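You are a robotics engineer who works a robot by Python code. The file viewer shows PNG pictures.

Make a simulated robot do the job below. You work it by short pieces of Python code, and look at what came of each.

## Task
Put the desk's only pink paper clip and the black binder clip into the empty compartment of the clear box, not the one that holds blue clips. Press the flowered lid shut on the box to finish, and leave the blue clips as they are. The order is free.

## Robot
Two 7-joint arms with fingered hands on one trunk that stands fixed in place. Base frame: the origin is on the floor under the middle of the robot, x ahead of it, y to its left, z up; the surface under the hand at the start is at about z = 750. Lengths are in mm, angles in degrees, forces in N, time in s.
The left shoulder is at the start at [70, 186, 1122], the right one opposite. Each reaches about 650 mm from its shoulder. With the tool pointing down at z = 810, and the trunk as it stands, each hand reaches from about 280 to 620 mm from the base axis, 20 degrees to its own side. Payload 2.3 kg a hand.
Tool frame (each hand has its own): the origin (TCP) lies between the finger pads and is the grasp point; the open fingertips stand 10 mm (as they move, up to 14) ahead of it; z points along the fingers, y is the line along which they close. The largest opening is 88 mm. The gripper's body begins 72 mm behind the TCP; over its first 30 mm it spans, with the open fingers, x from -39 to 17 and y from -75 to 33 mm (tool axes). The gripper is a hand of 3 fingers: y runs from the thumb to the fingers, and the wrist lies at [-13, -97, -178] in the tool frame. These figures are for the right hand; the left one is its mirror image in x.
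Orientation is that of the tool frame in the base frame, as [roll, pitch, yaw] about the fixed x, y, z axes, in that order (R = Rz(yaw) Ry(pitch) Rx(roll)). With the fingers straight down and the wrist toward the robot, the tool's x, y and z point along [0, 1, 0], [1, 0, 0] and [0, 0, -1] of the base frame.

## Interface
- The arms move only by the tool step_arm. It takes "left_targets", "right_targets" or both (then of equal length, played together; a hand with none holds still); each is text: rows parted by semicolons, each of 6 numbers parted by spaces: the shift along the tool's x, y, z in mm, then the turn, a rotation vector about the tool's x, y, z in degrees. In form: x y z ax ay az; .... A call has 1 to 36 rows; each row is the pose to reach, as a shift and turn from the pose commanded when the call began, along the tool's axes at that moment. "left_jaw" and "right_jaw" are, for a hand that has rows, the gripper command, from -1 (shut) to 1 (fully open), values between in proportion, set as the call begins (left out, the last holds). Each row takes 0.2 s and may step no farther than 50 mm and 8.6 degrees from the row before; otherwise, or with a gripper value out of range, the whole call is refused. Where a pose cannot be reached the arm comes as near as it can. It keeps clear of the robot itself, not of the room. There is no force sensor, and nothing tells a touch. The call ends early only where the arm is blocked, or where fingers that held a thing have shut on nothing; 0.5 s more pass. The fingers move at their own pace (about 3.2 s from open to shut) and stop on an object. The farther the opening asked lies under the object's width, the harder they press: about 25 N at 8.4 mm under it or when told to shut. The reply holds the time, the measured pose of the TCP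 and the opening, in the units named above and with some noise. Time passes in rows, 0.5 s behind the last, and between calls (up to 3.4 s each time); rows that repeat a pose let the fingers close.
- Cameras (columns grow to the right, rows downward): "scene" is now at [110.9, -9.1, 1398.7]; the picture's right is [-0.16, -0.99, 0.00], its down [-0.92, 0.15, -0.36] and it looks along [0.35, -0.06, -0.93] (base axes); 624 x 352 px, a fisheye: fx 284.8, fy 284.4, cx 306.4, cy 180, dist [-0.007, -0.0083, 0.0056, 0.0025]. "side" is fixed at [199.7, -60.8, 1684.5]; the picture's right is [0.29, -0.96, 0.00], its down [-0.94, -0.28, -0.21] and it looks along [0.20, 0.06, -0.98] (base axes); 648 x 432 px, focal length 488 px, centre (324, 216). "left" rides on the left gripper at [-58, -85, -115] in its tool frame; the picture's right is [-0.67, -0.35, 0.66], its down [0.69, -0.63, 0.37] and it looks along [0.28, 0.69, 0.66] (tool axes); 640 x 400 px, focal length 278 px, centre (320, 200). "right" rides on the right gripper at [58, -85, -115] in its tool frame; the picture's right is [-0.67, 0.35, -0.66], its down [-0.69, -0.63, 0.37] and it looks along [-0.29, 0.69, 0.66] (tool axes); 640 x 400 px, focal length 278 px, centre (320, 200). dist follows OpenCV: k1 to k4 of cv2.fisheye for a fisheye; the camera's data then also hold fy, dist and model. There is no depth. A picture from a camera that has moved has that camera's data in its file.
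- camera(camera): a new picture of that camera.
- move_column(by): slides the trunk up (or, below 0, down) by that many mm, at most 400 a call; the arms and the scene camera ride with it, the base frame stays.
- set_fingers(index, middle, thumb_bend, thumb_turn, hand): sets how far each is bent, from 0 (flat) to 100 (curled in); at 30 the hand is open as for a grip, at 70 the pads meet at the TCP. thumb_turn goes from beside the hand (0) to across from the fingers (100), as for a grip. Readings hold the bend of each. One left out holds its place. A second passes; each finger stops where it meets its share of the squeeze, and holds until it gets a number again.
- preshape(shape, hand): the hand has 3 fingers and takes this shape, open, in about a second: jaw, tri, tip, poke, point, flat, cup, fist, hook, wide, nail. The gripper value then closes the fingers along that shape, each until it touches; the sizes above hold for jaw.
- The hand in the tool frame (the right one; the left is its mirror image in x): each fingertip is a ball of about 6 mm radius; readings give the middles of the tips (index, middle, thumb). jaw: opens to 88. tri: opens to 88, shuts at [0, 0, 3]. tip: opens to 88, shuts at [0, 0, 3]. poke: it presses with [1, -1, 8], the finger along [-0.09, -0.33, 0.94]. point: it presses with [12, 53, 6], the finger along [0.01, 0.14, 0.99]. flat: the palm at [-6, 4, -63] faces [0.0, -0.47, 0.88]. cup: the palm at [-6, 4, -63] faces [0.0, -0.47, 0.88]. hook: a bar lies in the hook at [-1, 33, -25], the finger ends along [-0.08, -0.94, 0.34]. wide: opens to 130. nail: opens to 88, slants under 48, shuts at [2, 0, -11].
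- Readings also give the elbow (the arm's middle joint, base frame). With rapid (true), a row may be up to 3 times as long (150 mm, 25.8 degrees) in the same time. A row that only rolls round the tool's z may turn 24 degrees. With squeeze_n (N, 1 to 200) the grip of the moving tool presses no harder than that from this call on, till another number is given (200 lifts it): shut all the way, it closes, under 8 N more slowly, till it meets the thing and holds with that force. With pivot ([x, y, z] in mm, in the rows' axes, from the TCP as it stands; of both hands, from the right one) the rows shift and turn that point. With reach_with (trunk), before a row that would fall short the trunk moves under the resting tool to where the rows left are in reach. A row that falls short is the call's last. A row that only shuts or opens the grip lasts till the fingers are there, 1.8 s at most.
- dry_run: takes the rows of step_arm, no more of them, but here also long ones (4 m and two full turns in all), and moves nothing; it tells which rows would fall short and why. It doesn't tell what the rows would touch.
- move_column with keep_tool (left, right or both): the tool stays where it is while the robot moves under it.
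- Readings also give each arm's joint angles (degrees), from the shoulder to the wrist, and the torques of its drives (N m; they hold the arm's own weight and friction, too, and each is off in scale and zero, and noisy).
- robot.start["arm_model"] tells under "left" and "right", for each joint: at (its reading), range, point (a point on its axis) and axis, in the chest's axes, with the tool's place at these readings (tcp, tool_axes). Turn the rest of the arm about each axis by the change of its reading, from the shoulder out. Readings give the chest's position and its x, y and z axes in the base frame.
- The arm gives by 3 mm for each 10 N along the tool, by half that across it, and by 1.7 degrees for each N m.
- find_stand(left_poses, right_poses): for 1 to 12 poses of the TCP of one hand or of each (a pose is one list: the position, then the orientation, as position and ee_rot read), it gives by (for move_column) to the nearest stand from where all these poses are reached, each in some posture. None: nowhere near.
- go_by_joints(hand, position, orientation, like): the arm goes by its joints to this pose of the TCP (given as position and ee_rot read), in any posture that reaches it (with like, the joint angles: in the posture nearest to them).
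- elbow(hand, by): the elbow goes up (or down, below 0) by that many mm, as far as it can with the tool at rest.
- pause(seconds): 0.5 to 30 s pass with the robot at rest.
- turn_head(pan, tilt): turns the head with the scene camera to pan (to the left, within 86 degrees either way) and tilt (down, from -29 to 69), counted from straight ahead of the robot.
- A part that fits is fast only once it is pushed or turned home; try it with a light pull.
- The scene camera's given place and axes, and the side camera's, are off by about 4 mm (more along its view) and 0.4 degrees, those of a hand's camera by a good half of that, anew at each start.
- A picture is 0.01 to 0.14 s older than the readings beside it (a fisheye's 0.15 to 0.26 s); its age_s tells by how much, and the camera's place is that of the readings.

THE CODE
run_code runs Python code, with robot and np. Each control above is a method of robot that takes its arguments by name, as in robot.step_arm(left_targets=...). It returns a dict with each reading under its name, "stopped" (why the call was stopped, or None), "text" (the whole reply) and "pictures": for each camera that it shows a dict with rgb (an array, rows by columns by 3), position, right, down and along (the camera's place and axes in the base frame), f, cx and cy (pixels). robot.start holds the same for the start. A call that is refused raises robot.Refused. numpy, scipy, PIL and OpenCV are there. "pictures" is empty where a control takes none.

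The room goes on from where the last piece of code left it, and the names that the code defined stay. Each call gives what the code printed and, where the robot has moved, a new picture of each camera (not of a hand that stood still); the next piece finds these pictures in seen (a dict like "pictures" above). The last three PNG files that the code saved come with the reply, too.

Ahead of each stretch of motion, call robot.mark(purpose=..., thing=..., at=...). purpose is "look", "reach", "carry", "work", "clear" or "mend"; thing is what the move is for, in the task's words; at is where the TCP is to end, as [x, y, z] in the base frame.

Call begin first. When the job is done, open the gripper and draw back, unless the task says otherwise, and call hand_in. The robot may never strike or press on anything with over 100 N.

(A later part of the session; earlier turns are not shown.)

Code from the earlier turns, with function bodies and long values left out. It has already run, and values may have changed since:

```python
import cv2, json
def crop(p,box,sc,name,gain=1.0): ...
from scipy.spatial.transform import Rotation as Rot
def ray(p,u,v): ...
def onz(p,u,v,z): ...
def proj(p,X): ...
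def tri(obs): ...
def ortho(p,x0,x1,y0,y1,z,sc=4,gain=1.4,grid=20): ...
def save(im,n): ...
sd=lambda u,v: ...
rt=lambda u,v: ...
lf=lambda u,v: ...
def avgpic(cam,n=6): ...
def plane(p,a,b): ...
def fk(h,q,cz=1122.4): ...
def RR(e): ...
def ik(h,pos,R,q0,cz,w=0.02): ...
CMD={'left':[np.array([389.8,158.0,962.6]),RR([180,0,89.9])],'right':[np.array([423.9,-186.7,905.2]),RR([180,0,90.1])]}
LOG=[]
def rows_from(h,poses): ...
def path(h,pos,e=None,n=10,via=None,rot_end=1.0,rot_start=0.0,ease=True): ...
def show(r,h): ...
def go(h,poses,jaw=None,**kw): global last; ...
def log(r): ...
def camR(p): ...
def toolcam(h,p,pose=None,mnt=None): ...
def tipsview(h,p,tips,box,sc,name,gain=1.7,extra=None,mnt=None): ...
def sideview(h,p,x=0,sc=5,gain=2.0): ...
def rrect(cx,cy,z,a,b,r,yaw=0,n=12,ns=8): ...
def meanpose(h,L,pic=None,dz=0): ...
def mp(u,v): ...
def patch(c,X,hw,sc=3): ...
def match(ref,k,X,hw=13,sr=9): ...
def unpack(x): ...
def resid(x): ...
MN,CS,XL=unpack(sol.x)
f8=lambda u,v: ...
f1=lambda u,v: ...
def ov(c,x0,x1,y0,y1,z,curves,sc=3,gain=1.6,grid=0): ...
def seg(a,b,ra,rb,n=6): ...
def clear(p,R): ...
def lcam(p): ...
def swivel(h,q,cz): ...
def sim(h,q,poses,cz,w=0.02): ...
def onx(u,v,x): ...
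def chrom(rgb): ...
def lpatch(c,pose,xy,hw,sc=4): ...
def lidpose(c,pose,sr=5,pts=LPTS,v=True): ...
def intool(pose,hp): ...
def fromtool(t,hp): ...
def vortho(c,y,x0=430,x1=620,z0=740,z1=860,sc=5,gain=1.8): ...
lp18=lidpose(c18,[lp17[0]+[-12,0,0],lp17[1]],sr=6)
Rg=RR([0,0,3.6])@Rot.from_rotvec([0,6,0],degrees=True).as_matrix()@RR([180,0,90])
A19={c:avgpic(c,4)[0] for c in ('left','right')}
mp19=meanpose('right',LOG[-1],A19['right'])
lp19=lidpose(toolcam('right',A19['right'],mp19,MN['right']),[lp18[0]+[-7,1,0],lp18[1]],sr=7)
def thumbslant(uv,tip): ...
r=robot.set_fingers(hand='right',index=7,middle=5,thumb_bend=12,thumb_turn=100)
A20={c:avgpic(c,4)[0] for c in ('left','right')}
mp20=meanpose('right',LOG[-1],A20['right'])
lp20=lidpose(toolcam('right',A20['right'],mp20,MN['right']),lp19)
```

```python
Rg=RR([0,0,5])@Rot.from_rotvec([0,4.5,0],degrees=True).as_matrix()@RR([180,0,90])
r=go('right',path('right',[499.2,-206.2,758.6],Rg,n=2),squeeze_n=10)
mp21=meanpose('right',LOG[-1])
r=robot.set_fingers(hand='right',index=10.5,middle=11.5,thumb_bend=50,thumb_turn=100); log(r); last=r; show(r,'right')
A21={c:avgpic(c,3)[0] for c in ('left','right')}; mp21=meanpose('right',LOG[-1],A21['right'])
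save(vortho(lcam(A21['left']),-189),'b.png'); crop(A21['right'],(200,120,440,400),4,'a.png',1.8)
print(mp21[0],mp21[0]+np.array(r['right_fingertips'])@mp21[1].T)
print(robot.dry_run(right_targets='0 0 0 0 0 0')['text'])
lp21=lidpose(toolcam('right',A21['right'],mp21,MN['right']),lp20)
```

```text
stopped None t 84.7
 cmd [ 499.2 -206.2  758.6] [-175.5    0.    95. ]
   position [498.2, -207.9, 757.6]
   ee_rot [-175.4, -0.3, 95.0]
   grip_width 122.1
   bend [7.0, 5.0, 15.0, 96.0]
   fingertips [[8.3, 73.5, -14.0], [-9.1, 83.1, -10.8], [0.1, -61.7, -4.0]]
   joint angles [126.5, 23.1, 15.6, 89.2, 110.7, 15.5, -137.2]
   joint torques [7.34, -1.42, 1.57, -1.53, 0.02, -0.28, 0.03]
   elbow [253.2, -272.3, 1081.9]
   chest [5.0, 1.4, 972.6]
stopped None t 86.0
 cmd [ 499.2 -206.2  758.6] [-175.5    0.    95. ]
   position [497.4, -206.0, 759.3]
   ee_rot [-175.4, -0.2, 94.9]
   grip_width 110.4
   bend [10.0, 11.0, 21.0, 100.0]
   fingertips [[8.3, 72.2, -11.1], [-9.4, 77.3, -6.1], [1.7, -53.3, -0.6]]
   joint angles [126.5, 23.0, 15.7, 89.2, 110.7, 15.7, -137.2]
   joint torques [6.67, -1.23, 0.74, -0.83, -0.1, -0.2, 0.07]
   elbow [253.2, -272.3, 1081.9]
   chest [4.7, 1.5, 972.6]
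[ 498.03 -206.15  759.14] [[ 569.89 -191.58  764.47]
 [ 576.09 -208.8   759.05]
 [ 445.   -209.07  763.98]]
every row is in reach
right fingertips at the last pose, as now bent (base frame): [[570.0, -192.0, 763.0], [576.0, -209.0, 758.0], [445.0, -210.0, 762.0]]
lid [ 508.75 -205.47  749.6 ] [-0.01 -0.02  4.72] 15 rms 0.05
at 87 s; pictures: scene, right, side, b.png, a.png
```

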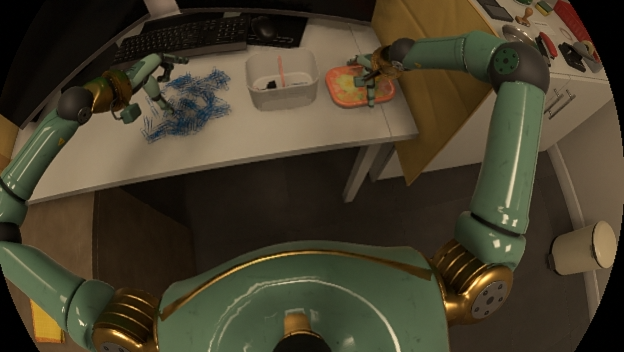

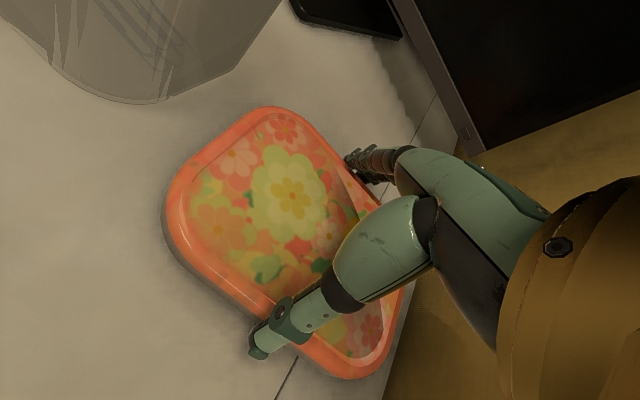

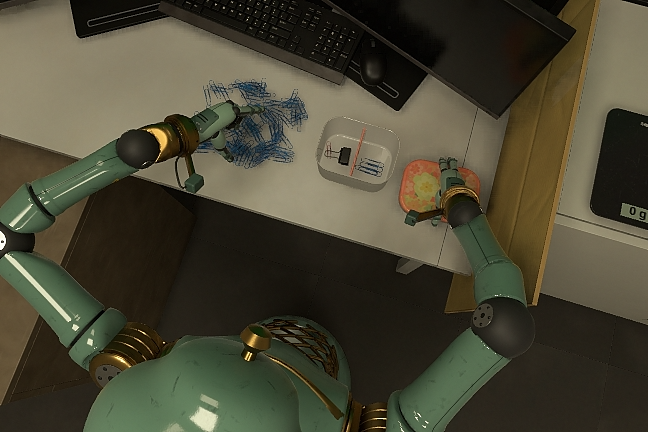

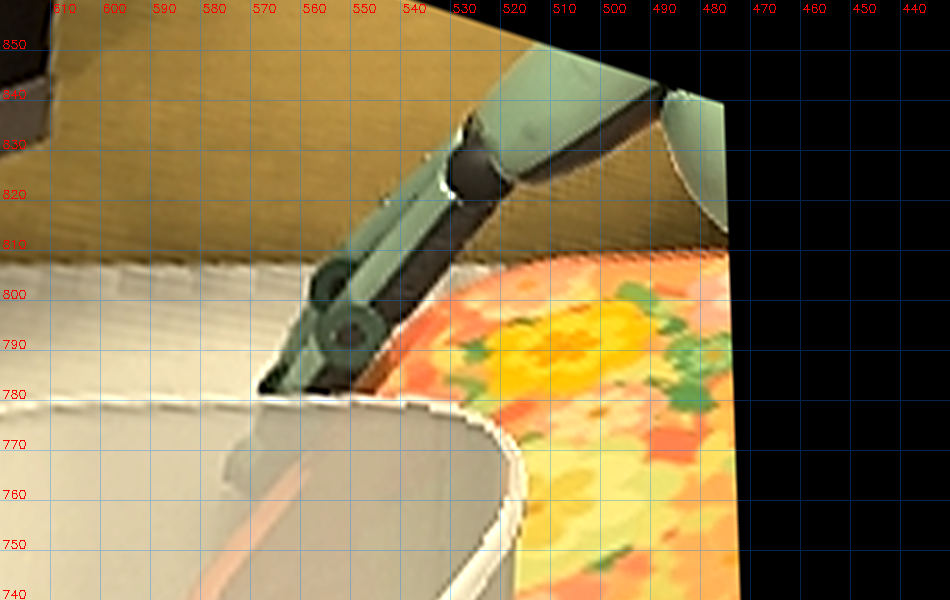

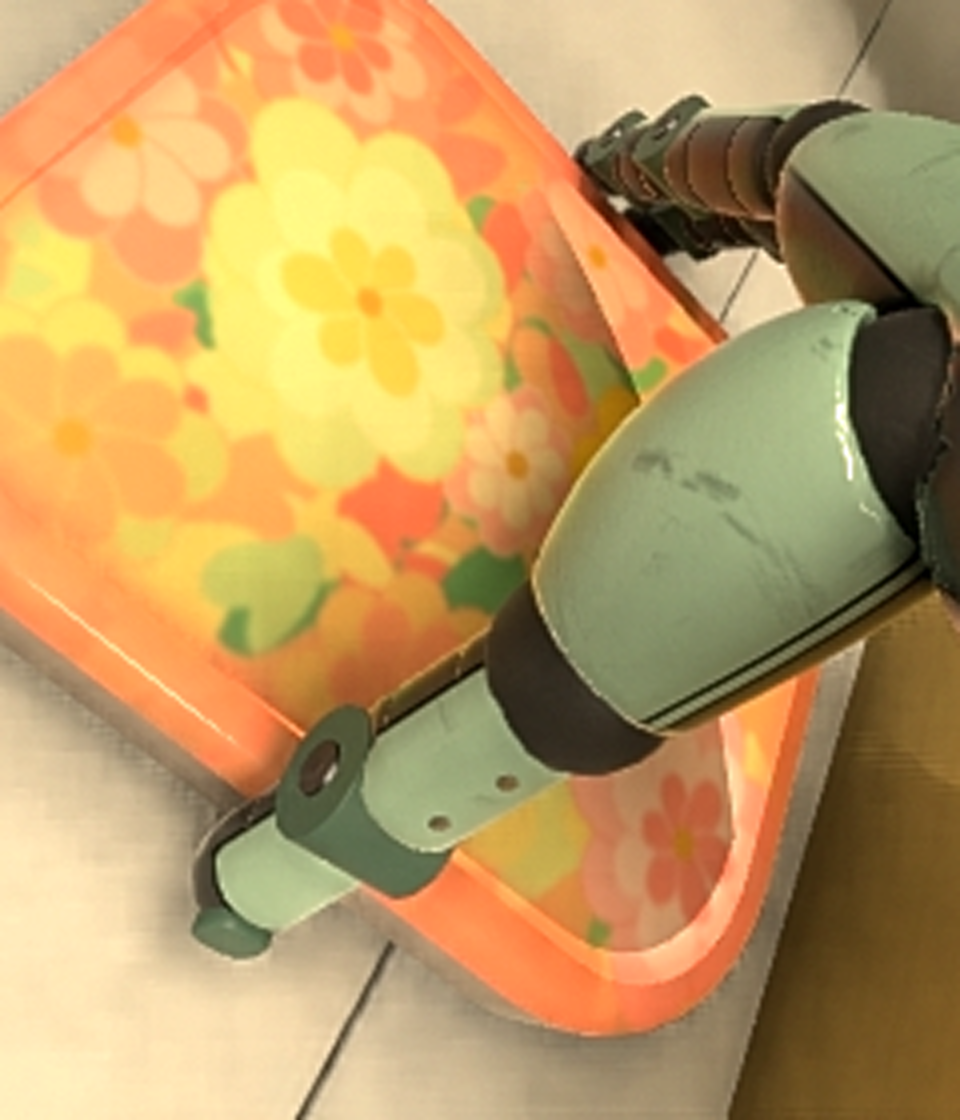

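```python
T21=intool(lp21,mp21)
robot.mark(purpose='carry',thing='flowered lid',at=[509,-30,835])
p0,R0=CMD['right']
r=go('right',[(p0+d,R0) for d in ([0,0,2],[0,0,6],[0,0,11])])
A22={c:avgpic(c,3)[0] for c in ('left','right')}; mp22=meanpose('right',LOG[-1],A22['right'])
save(vortho(lcam(A22['left']),-189),'b.png'); crop(A22['right'],(150,90,440,400),3,'a.png',1.8)
try:
    lp22=lidpose(toolcam('right',A22['right'],mp22,MN['right']),fromtool(T21,mp22)); print(T21[0],intool(lp22,mp22)[0])
except Exception as e:
    print('not in place'); lp22=lidpose(toolcam('right',A22['right'],mp22,MN['right']),lp21)
```

```text
stopped None t 87.6
 cmd [ 499.2 -206.2  769.6] [-175.5    0.    95. ]
   position [498.5, -207.3, 769.8]
   ee_rot [-175.3, 0.0, 95.0]
   grip_width 108.7
   bend [10.0, 11.0, 33.0, 100.0]
   fingertips [[8.3, 72.2, -11.1], [-9.4, 77.3, -6.1], [0.0, -51.1, 0.3]]
   joint angles [127.8, 24.3, 17.5, 89.2, 111.5, 18.5, -139.1]
   joint torques [6.43, -0.52, 1.69, -1.55, 0.01, -0.25, -0.01]
   elbow [250.7, -273.0, 1083.5]
   chest [4.9, 1.4, 972.6]
lid [ 509.28 -206.52  750.23] [-0.03  0.08  4.76] 15 rms 0.11
[-0.27 11.47  8.65] [-1.19 12.03 18.46]
at 88 s; pictures: scene, right, side, b.png, a.png
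```

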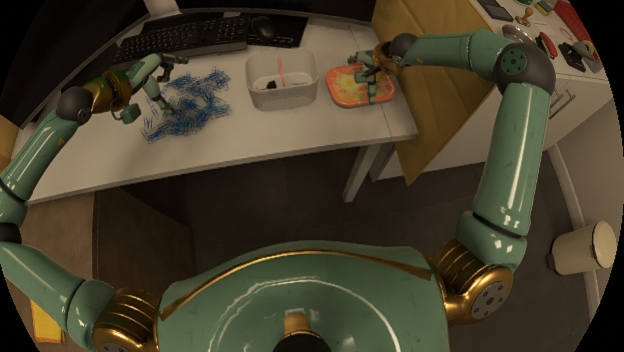

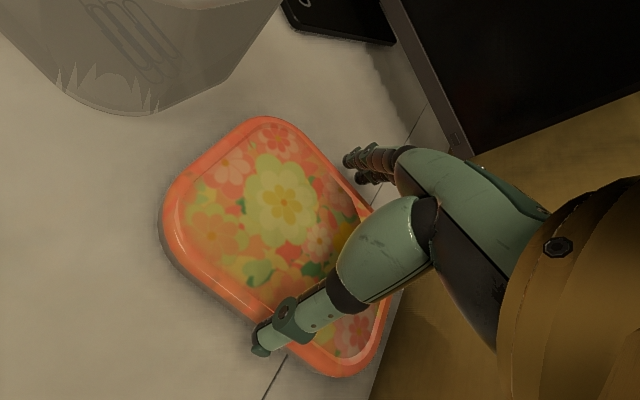

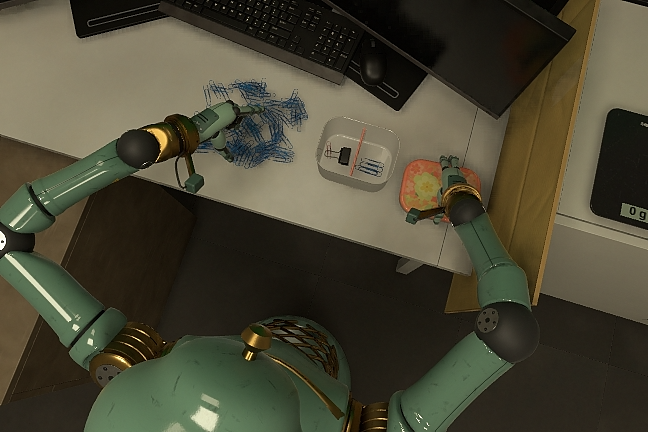

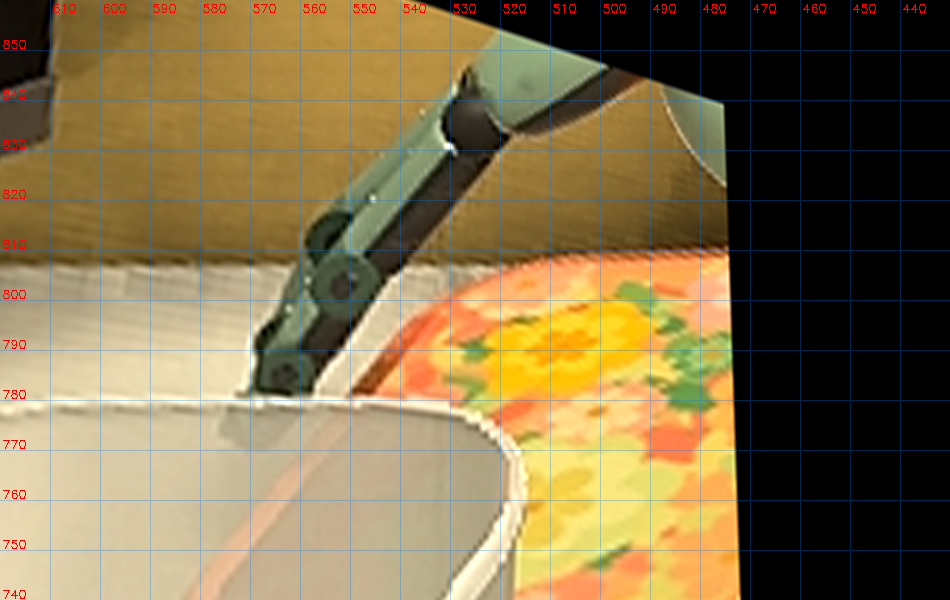

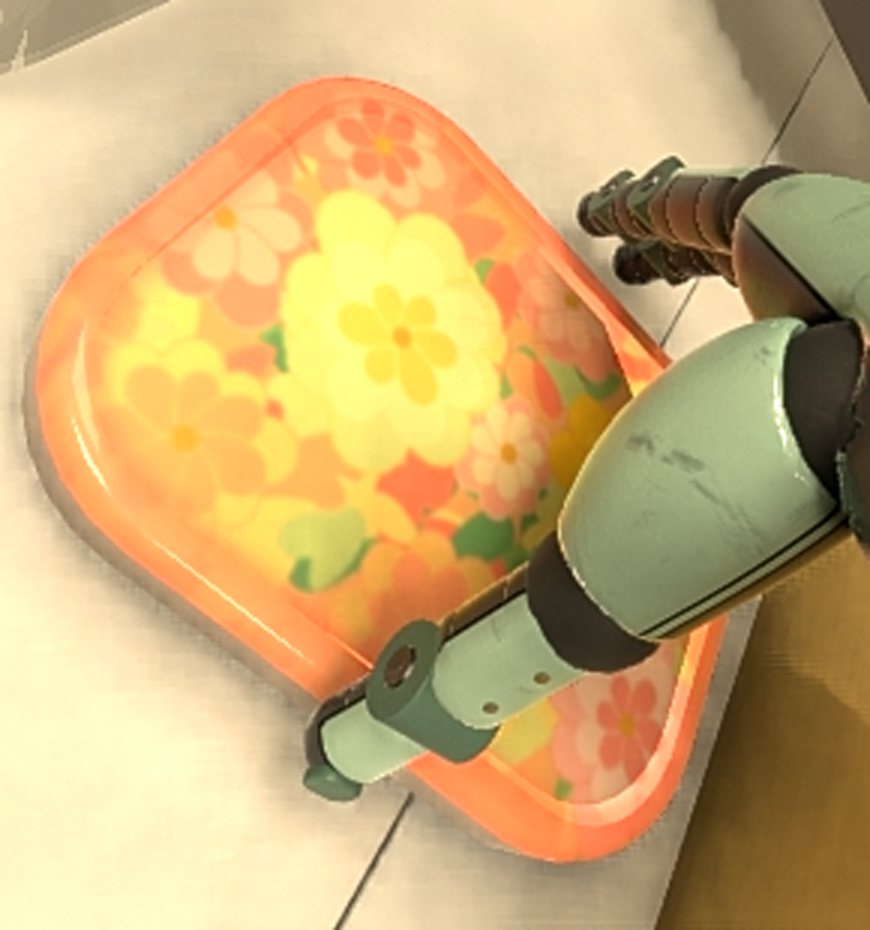

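```python
lidP=[np.array([509.0,-206.0,749.8]),RR([0,0,4.75])]; boxP=[np.array([519.7,-30.2,827.3]),np.eye(3)]
def body(m):
    B=seg([10,22,-62],[8,-50,-110],11,13)+seg([-27,15,-68],[-27,-50,-110],12,13)+seg([-13,-60,-128],[-13,-97,-178],44,34,3)+seg([58,-88,-120],[25,-75,-135],22,12,3)+seg([2,-34,-58],[2,-36,-80],17,17,2)
    return [(p*[m,1,1],r_) for p,r_ in B]
HL=body(-1)+seg([-1.5,1,2.4],[-6,20,-26],6,8)+seg([-6,20,-26],[-10,25,-66],8,10)+seg([14,25,-66],[11,20,-24],10,8)+seg([11,20,-24],[8,0,-20],8,7)+seg([0,-38,-50],[-4,-32,-18],12,8)+seg([-4,-32,-18],[0,-12,-20],8,7)
HRr=body(1)+seg([5,46,3],[8,42,-30],6,8)+seg([8,42,-30],[10,25,-66],8,10)+seg([0,-38,-50],[0,-30,-15],12,8)
def W(Hm,hp): return hp[0]+np.array([h[0] for h in Hm])@hp[1].T,np.array([h[1] for h in Hm])
Rr_l=Rot.from_rotvec([0,5,0],degrees=True).as_matrix()@RR([180,0,90])
GR=[np.array([57.7+5.7,0,8.0])-Rr_l@np.array([-2,46,3]),Rr_l]
def comp(a,b): return [a[0]+a[1]@b[0],a[1]@b[1]]
hr=comp(lidP,GR); XR,RRad=W(HRr,hr); print(hr[0])
ql=np.array(last['left_joint angles']); out=[]
for yaw in (0,15,30,45,60):
  for lean in (35,45,55):
    for side in (10,0,-10,-20):
        R=Rot.from_rotvec([side,0,0],degrees=True).as_matrix()@Rot.from_rotvec([0,-lean,0],degrees=True).as_matrix()@RR([180,0,yaw])
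        G=[np.array([-57.7-6,0,8.0])-R@np.array([-1.5,1,2.4]),R]
        hl=comp(lidP,G);XLh,RL=W(HL,hl)
        dh=(np.linalg.norm(XLh[:,None]-XR[None],axis=2)-RL[:,None]-RRad[None]).min()
        oth=np.linalg.norm(XLh-hl[0],axis=1)>14
        dt=(XLh[oth,2]-RL[oth]).min()-749.8
        qs=sim('left',ql,path('left',hl[0],hl[1],n=6),972.5); q,e=ik('left',hl[0],hl[1],qs[-1],972.5)
        hb=comp([boxP[0]+[0,0,10],boxP[1]],G); q2,e2=ik('left',hb[0],hb[1],q,972.5)
        if e<0.5 and e2<.5 and dt>3: print(yaw,lean,side,'hand gap',round(dh),'desk',round(dt),'load in tool',R.T@[1,0,0],q.round(0),q2.round(0))
```

```text
[ 526.61 -202.53  764.8 ]
0 35 -10 hand gap 11 desk 9 load in tool [ 0.82 -0.    0.57] [  96.  -21.   58.   62.   44.   21. -141.] [ 124.   20.   48.  104.   44.    5. -144.]
0 35 -20 hand gap 24 desk 3 load in tool [ 0.82 -0.    0.57] [  86.  -12.   68.   68.   15.   24. -127.] [ 112.   31.   58.  106.   18.    6. -127.]
0 45 0 hand gap 26 desk 11 load in tool [ 0.71 -0.    0.71] [  85.  -23.   73.   59.   39.   41. -167.] [ 111.   25.   68.  109.   52.   33. -172.]
0 45 -10 hand gap 32 desk 7 load in tool [ 0.71 -0.    0.71] [  92.  -21.   61.   67.   23.   34. -132.] [ 116.   26.   57.  112.   21.   22. -136.]
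0 55 0 hand gap 44 desk 8 load in tool [ 0.57 -0.    0.82] [  81.  -23.   72.   63.   21.   47. -160.] [ 103.   27.   73.  116.   30.   42. -165.]
15 35 0 hand gap 19 desk 10 load in tool [0.79 0.21 0.57] [  86.  -23.   73.   58.   40.   42. -150.] [ 107.   26.   74.  107.   53.   37. -160.]
15 35 -10 hand gap 26 desk 5 load in tool [0.79 0.21 0.57] [  89.  -19.   65.   67.   24.   36. -121.] [ 114.   27.   59.  110.   27.   23. -125.]
15 45 0 hand gap 35 desk 7 load in tool [0.68 0.18 0.71] [  82.  -23.   72.   63.   22.   48. -141.] [ 104.   27.   72.  115.   30.   43. -147.]
30 35 0 hand gap 25 desk 6 load in tool [0.71 0.41 0.57] [  74.  -23.   84.   60.   18.   54. -137.] [  90.   27.   90.  113.   36.   55. -147.]
at 88 s; pictures: none, as the robot has not moved
```

```python
Rl_l=Rot.from_rotvec([-8,0,0],degrees=True).as_matrix()@Rot.from_rotvec([0,-47,0],degrees=True).as_matrix()@RR([180,0,0])
GL=[np.array([-57.7-6,0,8.0])-Rl_l@np.array([-1.5,1,2.4]),Rl_l]
hl=comp(lidP,GL); print(hl[0])
robot.mark(purpose='mend',thing='flowered lid',at=hl[0].round().tolist())
r=robot.preshape(shape='poke',hand='left'); log(r); last=r; show(r,'left')
N=18
pl=path('left',hl[0]+[-18,0,20],hl[1],n=N,via=[[400,120,880],[380,-60,830],[400,-205,800]],rot_end=0.85)
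pr=path('right',hr[0]+[4,0,28],hr[1],n=N,via=[[502,-206,792]])
qs=sim('left',ql,pl,972.5); qrs=sim('right',np.array(last['right_joint angles']),pr,972.5)
def arm(h,q):
    pts=fk(h,q,972.5)[2]; s=seg(pts[1],pts[3],42,38)+seg(pts[3],pts[5],38,32); return np.array([a[0] for a in s]),np.array([a[1] for a in s])
for i in range(0,N,2):
    i=i+1
    a,ra=W(HL,pl[i]);b,rb=W(HRr,pr[i]);a2,ra2=arm('left',qs[i]);b2,rb2=arm('right',qrs[i])
    a=np.r_[a,a2];ra=np.r_[ra,ra2];b=np.r_[b,b2];rb=np.r_[rb,rb2]
    dbox=(np.linalg.norm(np.maximum(np.abs(a-[519.7,-30.2,788])-[56,75,40],0),axis=1)-ra).min()
    print(pl[i][0].round(0),round((np.linalg.norm(a[:,None]-b[None],axis=2)-ra[:,None]-rb[None]).min()),round(dbox),qs[i].round(0),fk('right',qrs[i],972.5)[2][3].round(0))
print(robot.dry_run(left_targets=rows_from('left',pl+[hl]),right_targets=rows_from('right',pr+[hr]))['text'])
```

```text
[ 444.68 -209.97  760.37]
stopped None t 89.3
 cmd [470. 160. 888.] [163.73  15.15  67.57]
   position [468.3, 161.8, 889.3]
   ee_rot [163.4, 15.3, 67.3]
   grip_width 0.0
   bend [65.0, 91.0, 100.0, 94.0]
   fingertips [[-1.6, 7.1, 4.3], [7.7, -2.3, -36.3], [-8.9, 2.2, -32.0]]
   joint angles [127.8, 62.7, 55.5, 108.3, 95.5, 30.4, -149.1]
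   joint torques [5.46, -1.72, 3.16, -1.13, 0.01, -0.43, -0.02]
   elbow [174.2, 381.1, 1036.8]
   chest [5.1, 1.4, 972.6]
[455. 148. 885.] 273 110 [ 129.   62.   55.  113.   87.   29. -145.] [ 252. -275. 1080.]
[434. 118. 878.] 235 84 [ 127.   61.   57.  123.   68.   31. -132.] [ 252. -276. 1081.]
[414.  64. 864.] 175 56 [ 118.   52.   64.  131.   45.   39. -117.] [ 251. -277. 1080.]
[401.  -8. 846.] 103 58 [ 111.   33.   68.  130.   30.   51. -110.] [ 251. -278. 1079.]
[398. -84. 826.] 46 59 [ 107.   11.   68.  119.   26.   56. -112.] [ 253. -278. 1077.]
[ 403. -148.  808.] 32 69 [ 105.   -5.   66.  102.   25.   53. -119.] [ 255. -277. 1073.]
[ 412. -188.  794.] 55 80 [ 103.  -16.   63.   88.   26.   46. -125.] [ 258. -276. 1069.]
[ 421. -206.  785.] 59 85 [ 101.  -21.   60.   79.   27.   42. -129.] [ 261. -274. 1065.]
[ 427. -210.  780.] 58 84 [  99.  -22.   60.   75.   27.   40. -130.] [ 263. -273. 1063.]
every row is in reach
left fingertips at the last pose, as now bent (base frame): [[446.0, -216.0, 758.0], [421.0, -204.0, 791.0], [414.0, -211.0, 776.0]]
right fingertips at the last pose, as now bent (base frame): [[597.0, -189.0, 769.0], [603.0, -205.0, 763.0], [475.0, -207.0, 768.0]]
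at 89 s; pictures: scene, left, side
```

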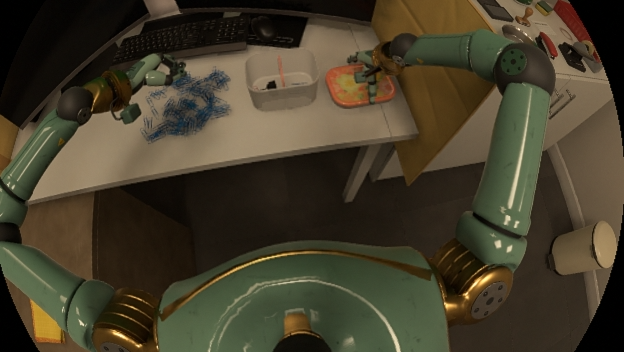

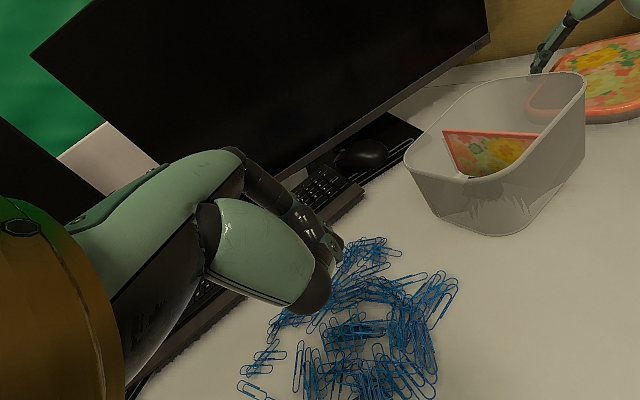

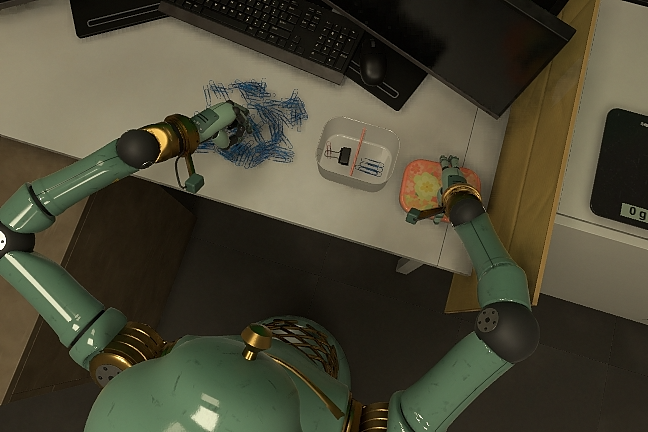

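```python
def go2(pl,pr,**kw):
    global last
    r=robot.step_arm(left_targets=rows_from('left',pl),right_targets=rows_from('right',pr),**kw); last=r
    CMD['left']=[pl[-1][0].copy(),pl[-1][1].copy()];CMD['right']=[pr[-1][0].copy(),pr[-1][1].copy()]
    log(r); show(r,'left'); show(r,'right')
    if r['stopped']: print(r['text'])
    return r
pl=path('left',hl[0]+[-16,1,10],hl[1],n=N,via=[[400,120,880],[375,-60,825],[400,-205,795]],rot_end=0.85)
r=go2(pl,pr); assert not r['stopped']
r=robot.set_fingers(hand='right',index=33,middle=34,thumb_bend=90,thumb_turn=100); log(r); last=r; show(r,'right')
if r['right_elbow'][1]<-262:
    r=robot.elbow(hand='right',by=8); log(r); last=r; show(r,'right')
A23={c:avgpic(c,3)[0] for c in ('left','right')}; L23=LOG[-1]
mp23=meanpose('right',L23,A23['right']); ml23=meanpose('left',L23,A23['left'])
for h,m in (('left',ml23),('right',mp23)): print(h,m[0],m[0]-CMD[h][0],m[0]+np.array(r[h+'_fingertips'])@m[1].T)
lp23=lidpose(toolcam('right',A23['right'],mp23,MN['right']),lidP)
tipsview('left',A23['left'],r['left_fingertips'],(240,110,440,330),5,'a.png',2.0,mnt=MN['left'])
```

```text
stopped None t 94.1
 cmd [ 428.68 -208.97  770.37] [168.36 -46.41  13.24]
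   position [428.5, -206.9, 771.2]
   ee_rot [167.9, -46.4, 13.9]
   grip_width 0.0
   bend [71.0, 93.0, 100.0, 100.0]
   fingertips [[-1.7, 0.1, 3.2], [7.5, -4.0, -38.6], [-5.1, -1.9, -34.6]]
   joint angles [94.1, -19.3, 63.4, 77.3, 22.8, 43.6, -133.3]
   joint torques [6.29, -0.26, 2.55, -1.2, -0.24, 0.02, -0.03]
   elbow [281.8, 92.4, 978.3]
   chest [4.3, -2.6, 971.8]
stopped None t 94.1
 cmd [ 530.61 -202.53  792.8 ] [-175.      0.     94.75]
   position [529.7, -202.8, 793.6]
   ee_rot [-175.2, 0.0, 94.5]
   grip_width 109.0
   bend [10.0, 11.0, 33.0, 100.0]
   fingertips [[8.3, 72.2, -11.1], [-9.4, 77.3, -6.1], [0.0, -51.1, 0.3]]
   joint angles [122.7, 25.2, 28.6, 75.7, 118.4, 30.7, -150.6]
   joint torques [7.38, -0.98, 1.84, -1.52, -0.06, -0.28, 0.03]
   elbow [258.5, -273.4, 1068.8]
   chest [4.3, -2.6, 971.8]
stopped None t 96.0
 cmd [ 530.61 -202.53  792.8 ] [-175.      0.     94.75]
   position [530.0, -203.5, 792.3]
   ee_rot [-175.2, 0.0, 94.5]
   grip_width 21.9
   bend [34.0, 28.0, 83.0, 100.0]
   fingertips [[5.0, 46.2, 2.7], [-9.2, 51.8, 4.2], [2.9, 9.5, -2.9]]
   joint angles [122.6, 25.3, 28.6, 75.7, 118.4, 30.7, -150.7]
   joint torques [6.91, -1.09, 1.8, -1.65, -0.12, -0.44, 0.07]
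   elbow [260.1, -274.7, 1069.5]
   chest [4.3, -2.8, 971.8]
stopped None t 96.8
 cmd [ 530.61 -202.53  792.8 ] [-175.      0.     94.75]
   position [529.8, -203.4, 792.3]
   ee_rot [-174.8, -0.1, 94.6]
   grip_width 15.3
   bend [33.0, 32.0, 97.0, 79.0]
   fingertips [[4.9, 44.7, 3.4], [-8.5, 47.8, 3.9], [5.8, 17.5, -10.0]]
   joint angles [123.3, 23.9, 26.2, 75.5, 122.3, 29.4, -152.8]
   joint torques [7.52, -0.37, 1.53, -1.27, -0.1, -0.38, 0.08]
   elbow [259.8, -268.9, 1073.6]
   chest [4.4, -2.7, 971.9]
left [ 428.35 -207.47  770.52] [-0.33  1.5   0.16] [[ 429.57 -207.95  767.15]
 [ 404.57 -201.02  801.43]
 [ 399.26 -205.28  789.91]]
right [ 529.95 -202.57  792.91] [-0.66 -0.04  0.11] [[ 573.62 -194.1   785.54]
 [ 577.74 -207.21  784.75]
 [ 547.74 -195.31  801.31]]
lid [ 509.61 -206.15  750.6 ] [0.02 0.3  4.72] 13 rms 0.1
at 97 s; pictures: scene, right, left, side, a.png
```

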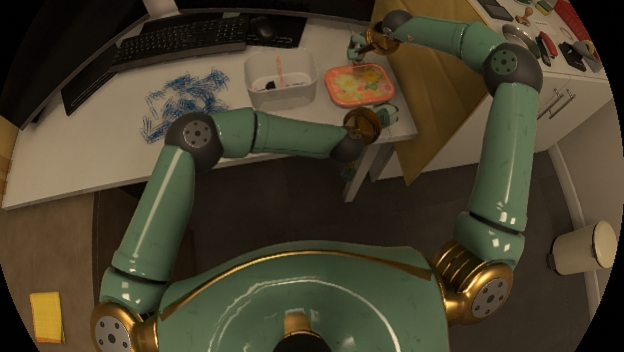

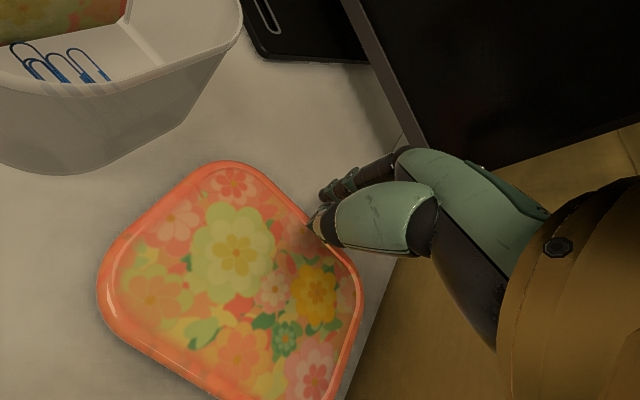

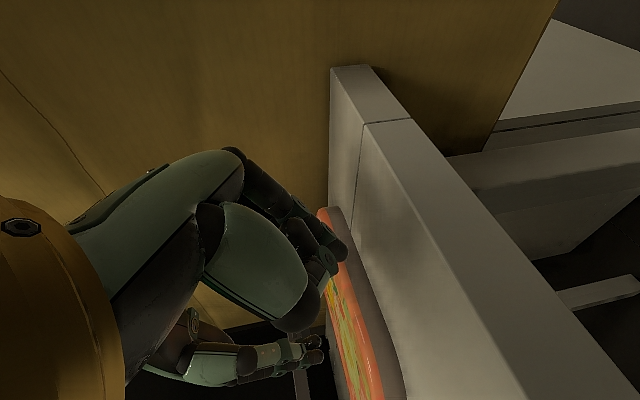

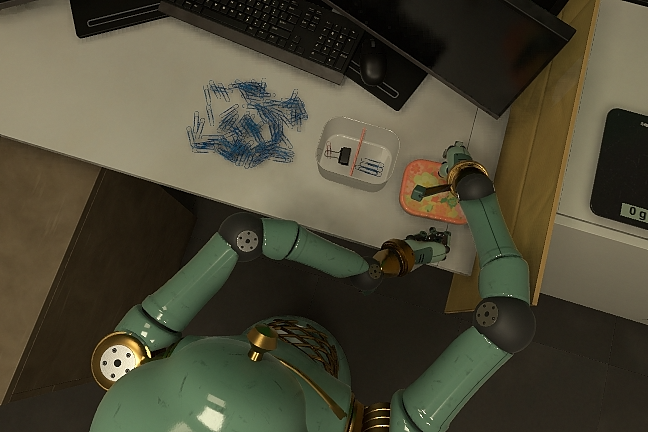

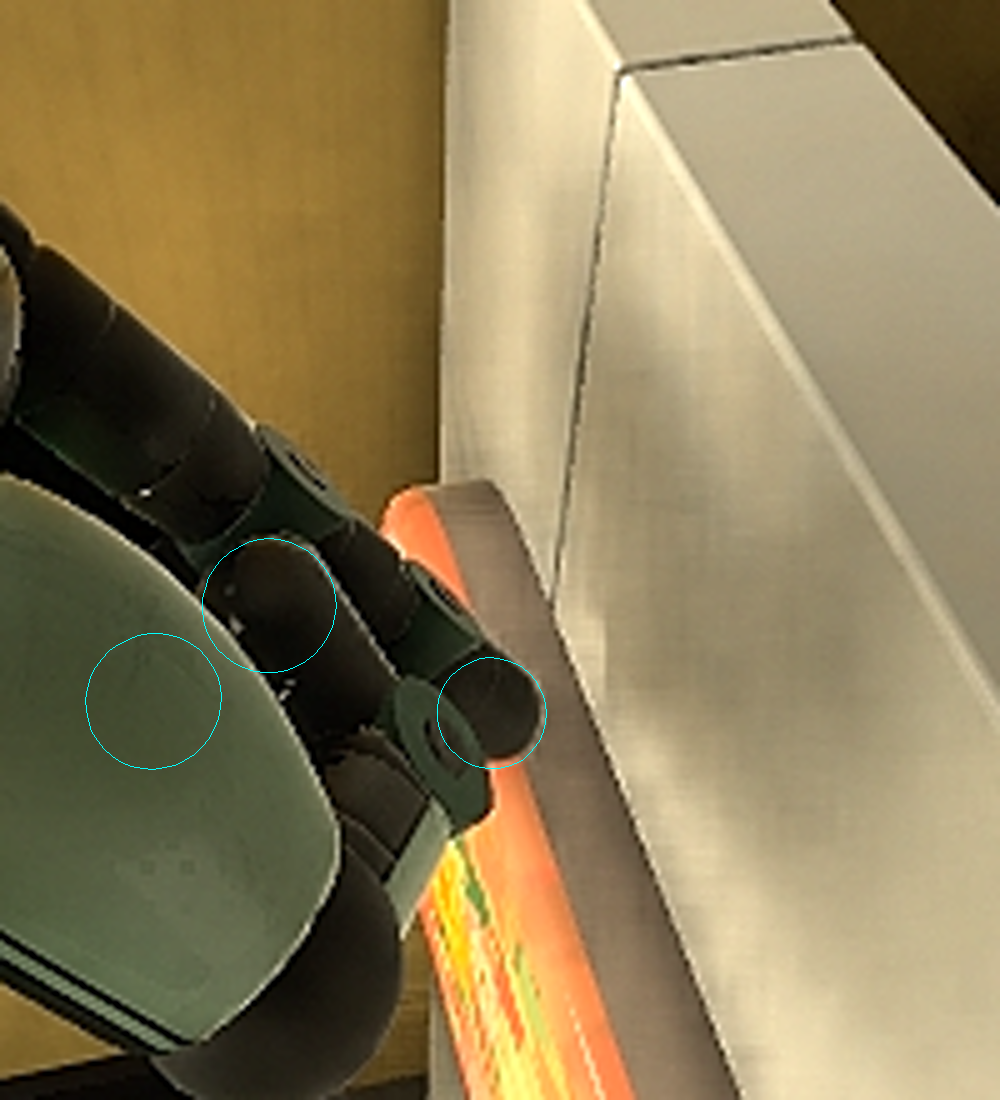

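```python
print(robot.dry_run(left_targets='0 0 0 0 0 0',right_targets='0 0 0 0 0 0')['text'])
A24={c:avgpic(c,5)[0] for c in ('left','right')}
cl24=toolcam('left',A24['left'],ml23,MN['left'])
def xortho(c,x,y0,y1,z0,z1,sc=6,gain=2.2):
    zs=np.arange(z1,z0,-1/sc); ys=np.arange(y1,y0,-1/sc); ZZ,YY=np.meshgrid(zs,ys,indexing='ij')
    uv=proj(c,np.stack([np.full(YY.size,x),YY.ravel(),ZZ.ravel()],-1)).astype(np.float32)
    im=np.clip(cv2.remap(c['rgb'],uv[:,0].reshape(ZZ.shape),uv[:,1].reshape(ZZ.shape),cv2.INTER_CUBIC)*gain,0,255).astype(np.uint8); o=im.copy()
    for z in range(z0,z1,10): cv2.line(o,(0,(z1-z)*sc),(im.shape[1],(z1-z)*sc),(0,120,255),1)
    for y in range(y0,y1,10): cv2.line(o,((y1-y)*sc,0),((y1-y)*sc,im.shape[0]),(0,120,255),1)
    im=cv2.addWeighted(im,.7,o,.3,0)
    for z in range(z0,z1,10): cv2.putText(im,str(z),(2,(z1-z)*sc-2),0,0.4,(255,0,0),1)
    for y in range(y0,y1,10): cv2.putText(im,str(y),((y1-y)*sc+2,12),0,0.4,(255,0,0),1)
    return im
save(xortho(cl24,528,-260,-150,740,850,8,2.8),'a.png'); save(xortho(cl24,451.3,-290,-130,740,800,7),'b.png')
crop(A24['right'],(270,140,460,290),6,'c.png',2.0)
```

```text
every row is in reach
left fingertips at the last pose, as now bent (base frame): [[428.0, -208.0, 767.0], [404.0, -202.0, 802.0], [398.0, -205.0, 791.0]]
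right fingertips at the last pose, as now bent (base frame): [[573.0, -194.0, 784.0], [578.0, -208.0, 784.0], [548.0, -195.0, 800.0]]
at 97 s; pictures: scene, side, a.png, b.png, c.png
```

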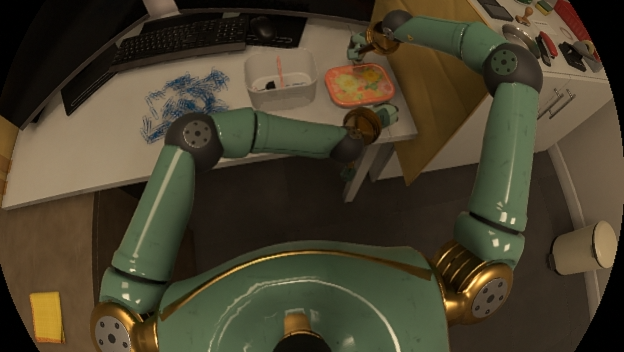

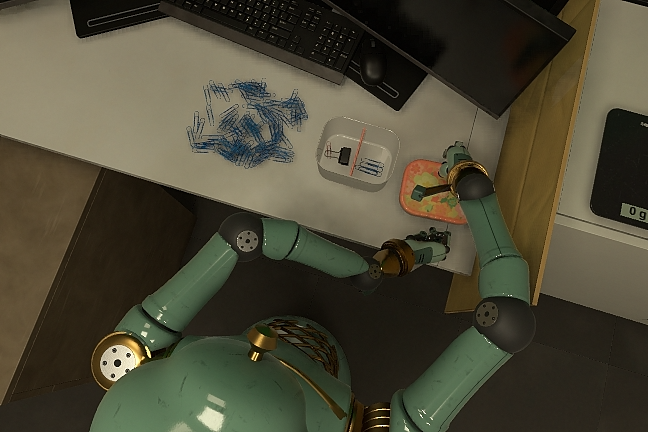

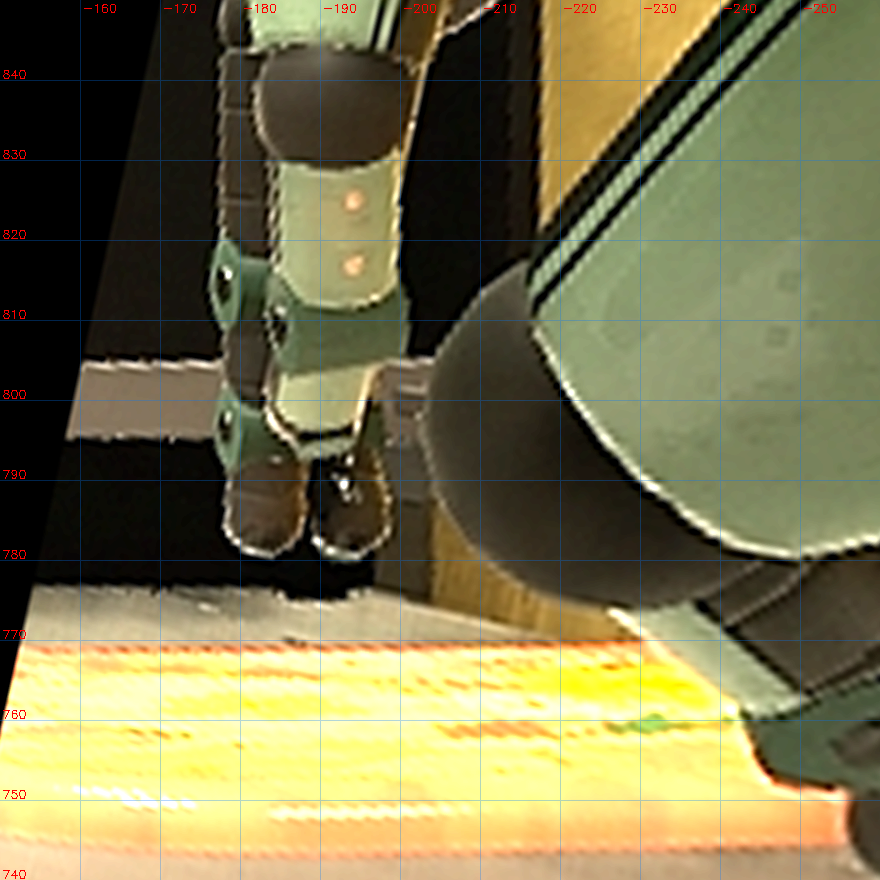

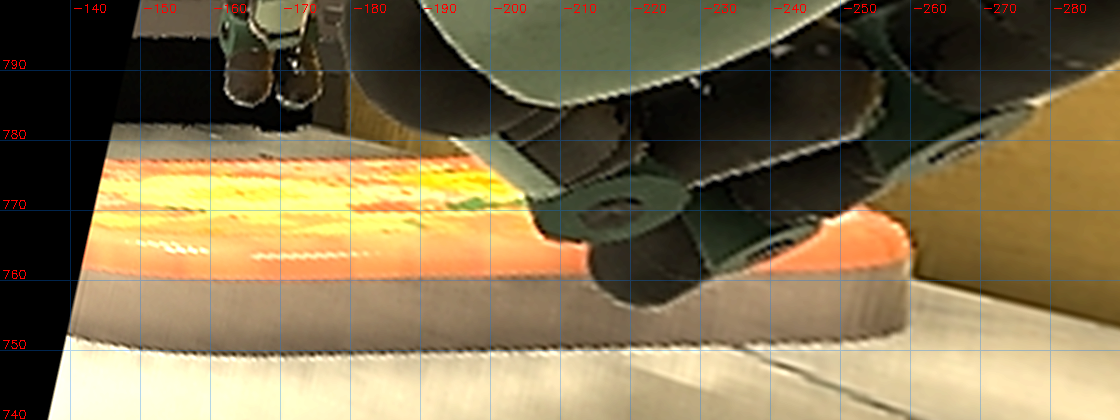

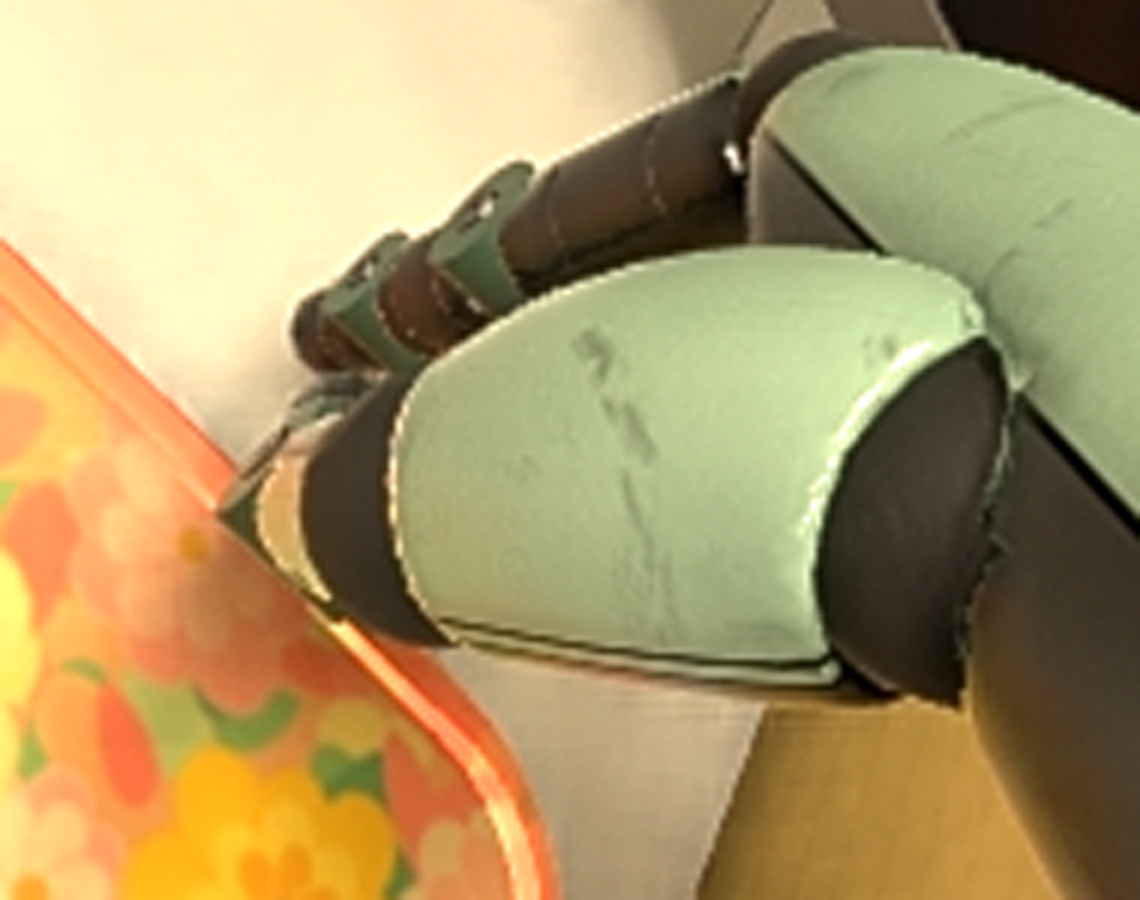

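```python
OFF={'left':np.array([-0.3,1.2,0.2]),'right':np.array([-0.6,0,0.])}
def grip(lp,gap):
    a=comp(lp,[np.array([-57.7-5.7-gap,0,8.6])-Rl_l@np.array([-1.6,0.5,3.0]),Rl_l]); b=comp(lp,[np.array([57.7+5.7+gap,0,9.0])-Rr_l@np.array([-1.8,45,3.6]),Rr_l])
    return [a[0]-OFF['left'],a[1]],[b[0]-OFF['right'],b[1]]
a,b=grip(lidP,2.5)
robot.mark(purpose='reach',thing='flowered lid',at=b[0].round().tolist())
r=go2(path('left',a[0],a[1],n=5),path('right',b[0],b[1],n=5))
A25={c:avgpic(c,3)[0] for c in ('left','right')}; L25=LOG[-1]
mp25=meanpose('right',L25,A25['right']); ml25=meanpose('left',L25,A25['left'])
for h,m in (('left',ml25),('right',mp25)): print(h,m[0]-CMD[h][0],(m[0]+np.array(r[h+'_fingertips'])@m[1].T-lidP[0])@lidP[1])
lp25=lidpose(toolcam('right',A25['right'],mp25,MN['right']),lidP)
cl25=toolcam('left',A25['left'],ml25,MN['left'])
save(np.vstack([xortho(cl25,446,-290,-130,740,800,7),xortho(cl25,545,-290,-130,740,800,7)]),'b.png')
```

```text
stopped None t 99.1
 cmd [ 442.45 -211.81  761.32] [168.36 -46.41  13.24]
   position [442.0, -211.0, 762.1]
   ee_rot [167.9, -46.4, 13.7]
   grip_width 0.0
   bend [71.0, 93.0, 100.0, 100.0]
   fingertips [[-1.7, 0.1, 3.2], [7.5, -4.0, -38.6], [-5.1, -1.9, -34.6]]
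   joint angles [91.4, -21.6, 61.2, 68.3, 23.4, 37.6, -134.8]
   joint torques [6.1, -0.41, 2.18, -1.18, -0.37, -0.02, 0.05]
   elbow [275.5, 83.8, 968.4]
   chest [0.5, 0.2, 973.1]
stopped None t 99.1
 cmd [ 530.76 -202.44  766.31] [-175.      0.     94.75]
   position [528.7, -201.8, 766.5]
   ee_rot [-174.9, 0.0, 94.6]
   grip_width 19.2
   bend [32.0, 34.0, 100.0, 75.0]
   fingertips [[4.0, 46.3, 2.6], [-9.1, 45.6, 3.2], [9.1, 14.6, -8.3]]
   joint angles [118.3, 23.2, 25.8, 73.6, 120.6, 25.9, -151.5]
   joint torques [7.47, -0.21, 0.99, -0.66, 0.0, 0.04, 0.0]
   elbow [270.2, -266.2, 1057.4]
   chest [0.5, 0.2, 973.1]
left [-0.05  1.12 -0.23] [[-65.57   0.26   7.91]
 [-89.89   9.32  42.2 ]
 [-95.55   5.51  30.68]]
right [-1.76  0.65  0.44] [[66.19  6.47 10.32]
 [65.42 -6.62  9.78]
 [35.57 11.62 23.94]]
lid [ 510.01 -206.58  750.09] [0.04 0.11 4.86] 11 rms 0.06
at 99 s; pictures: scene, right, left, side, b.png
```

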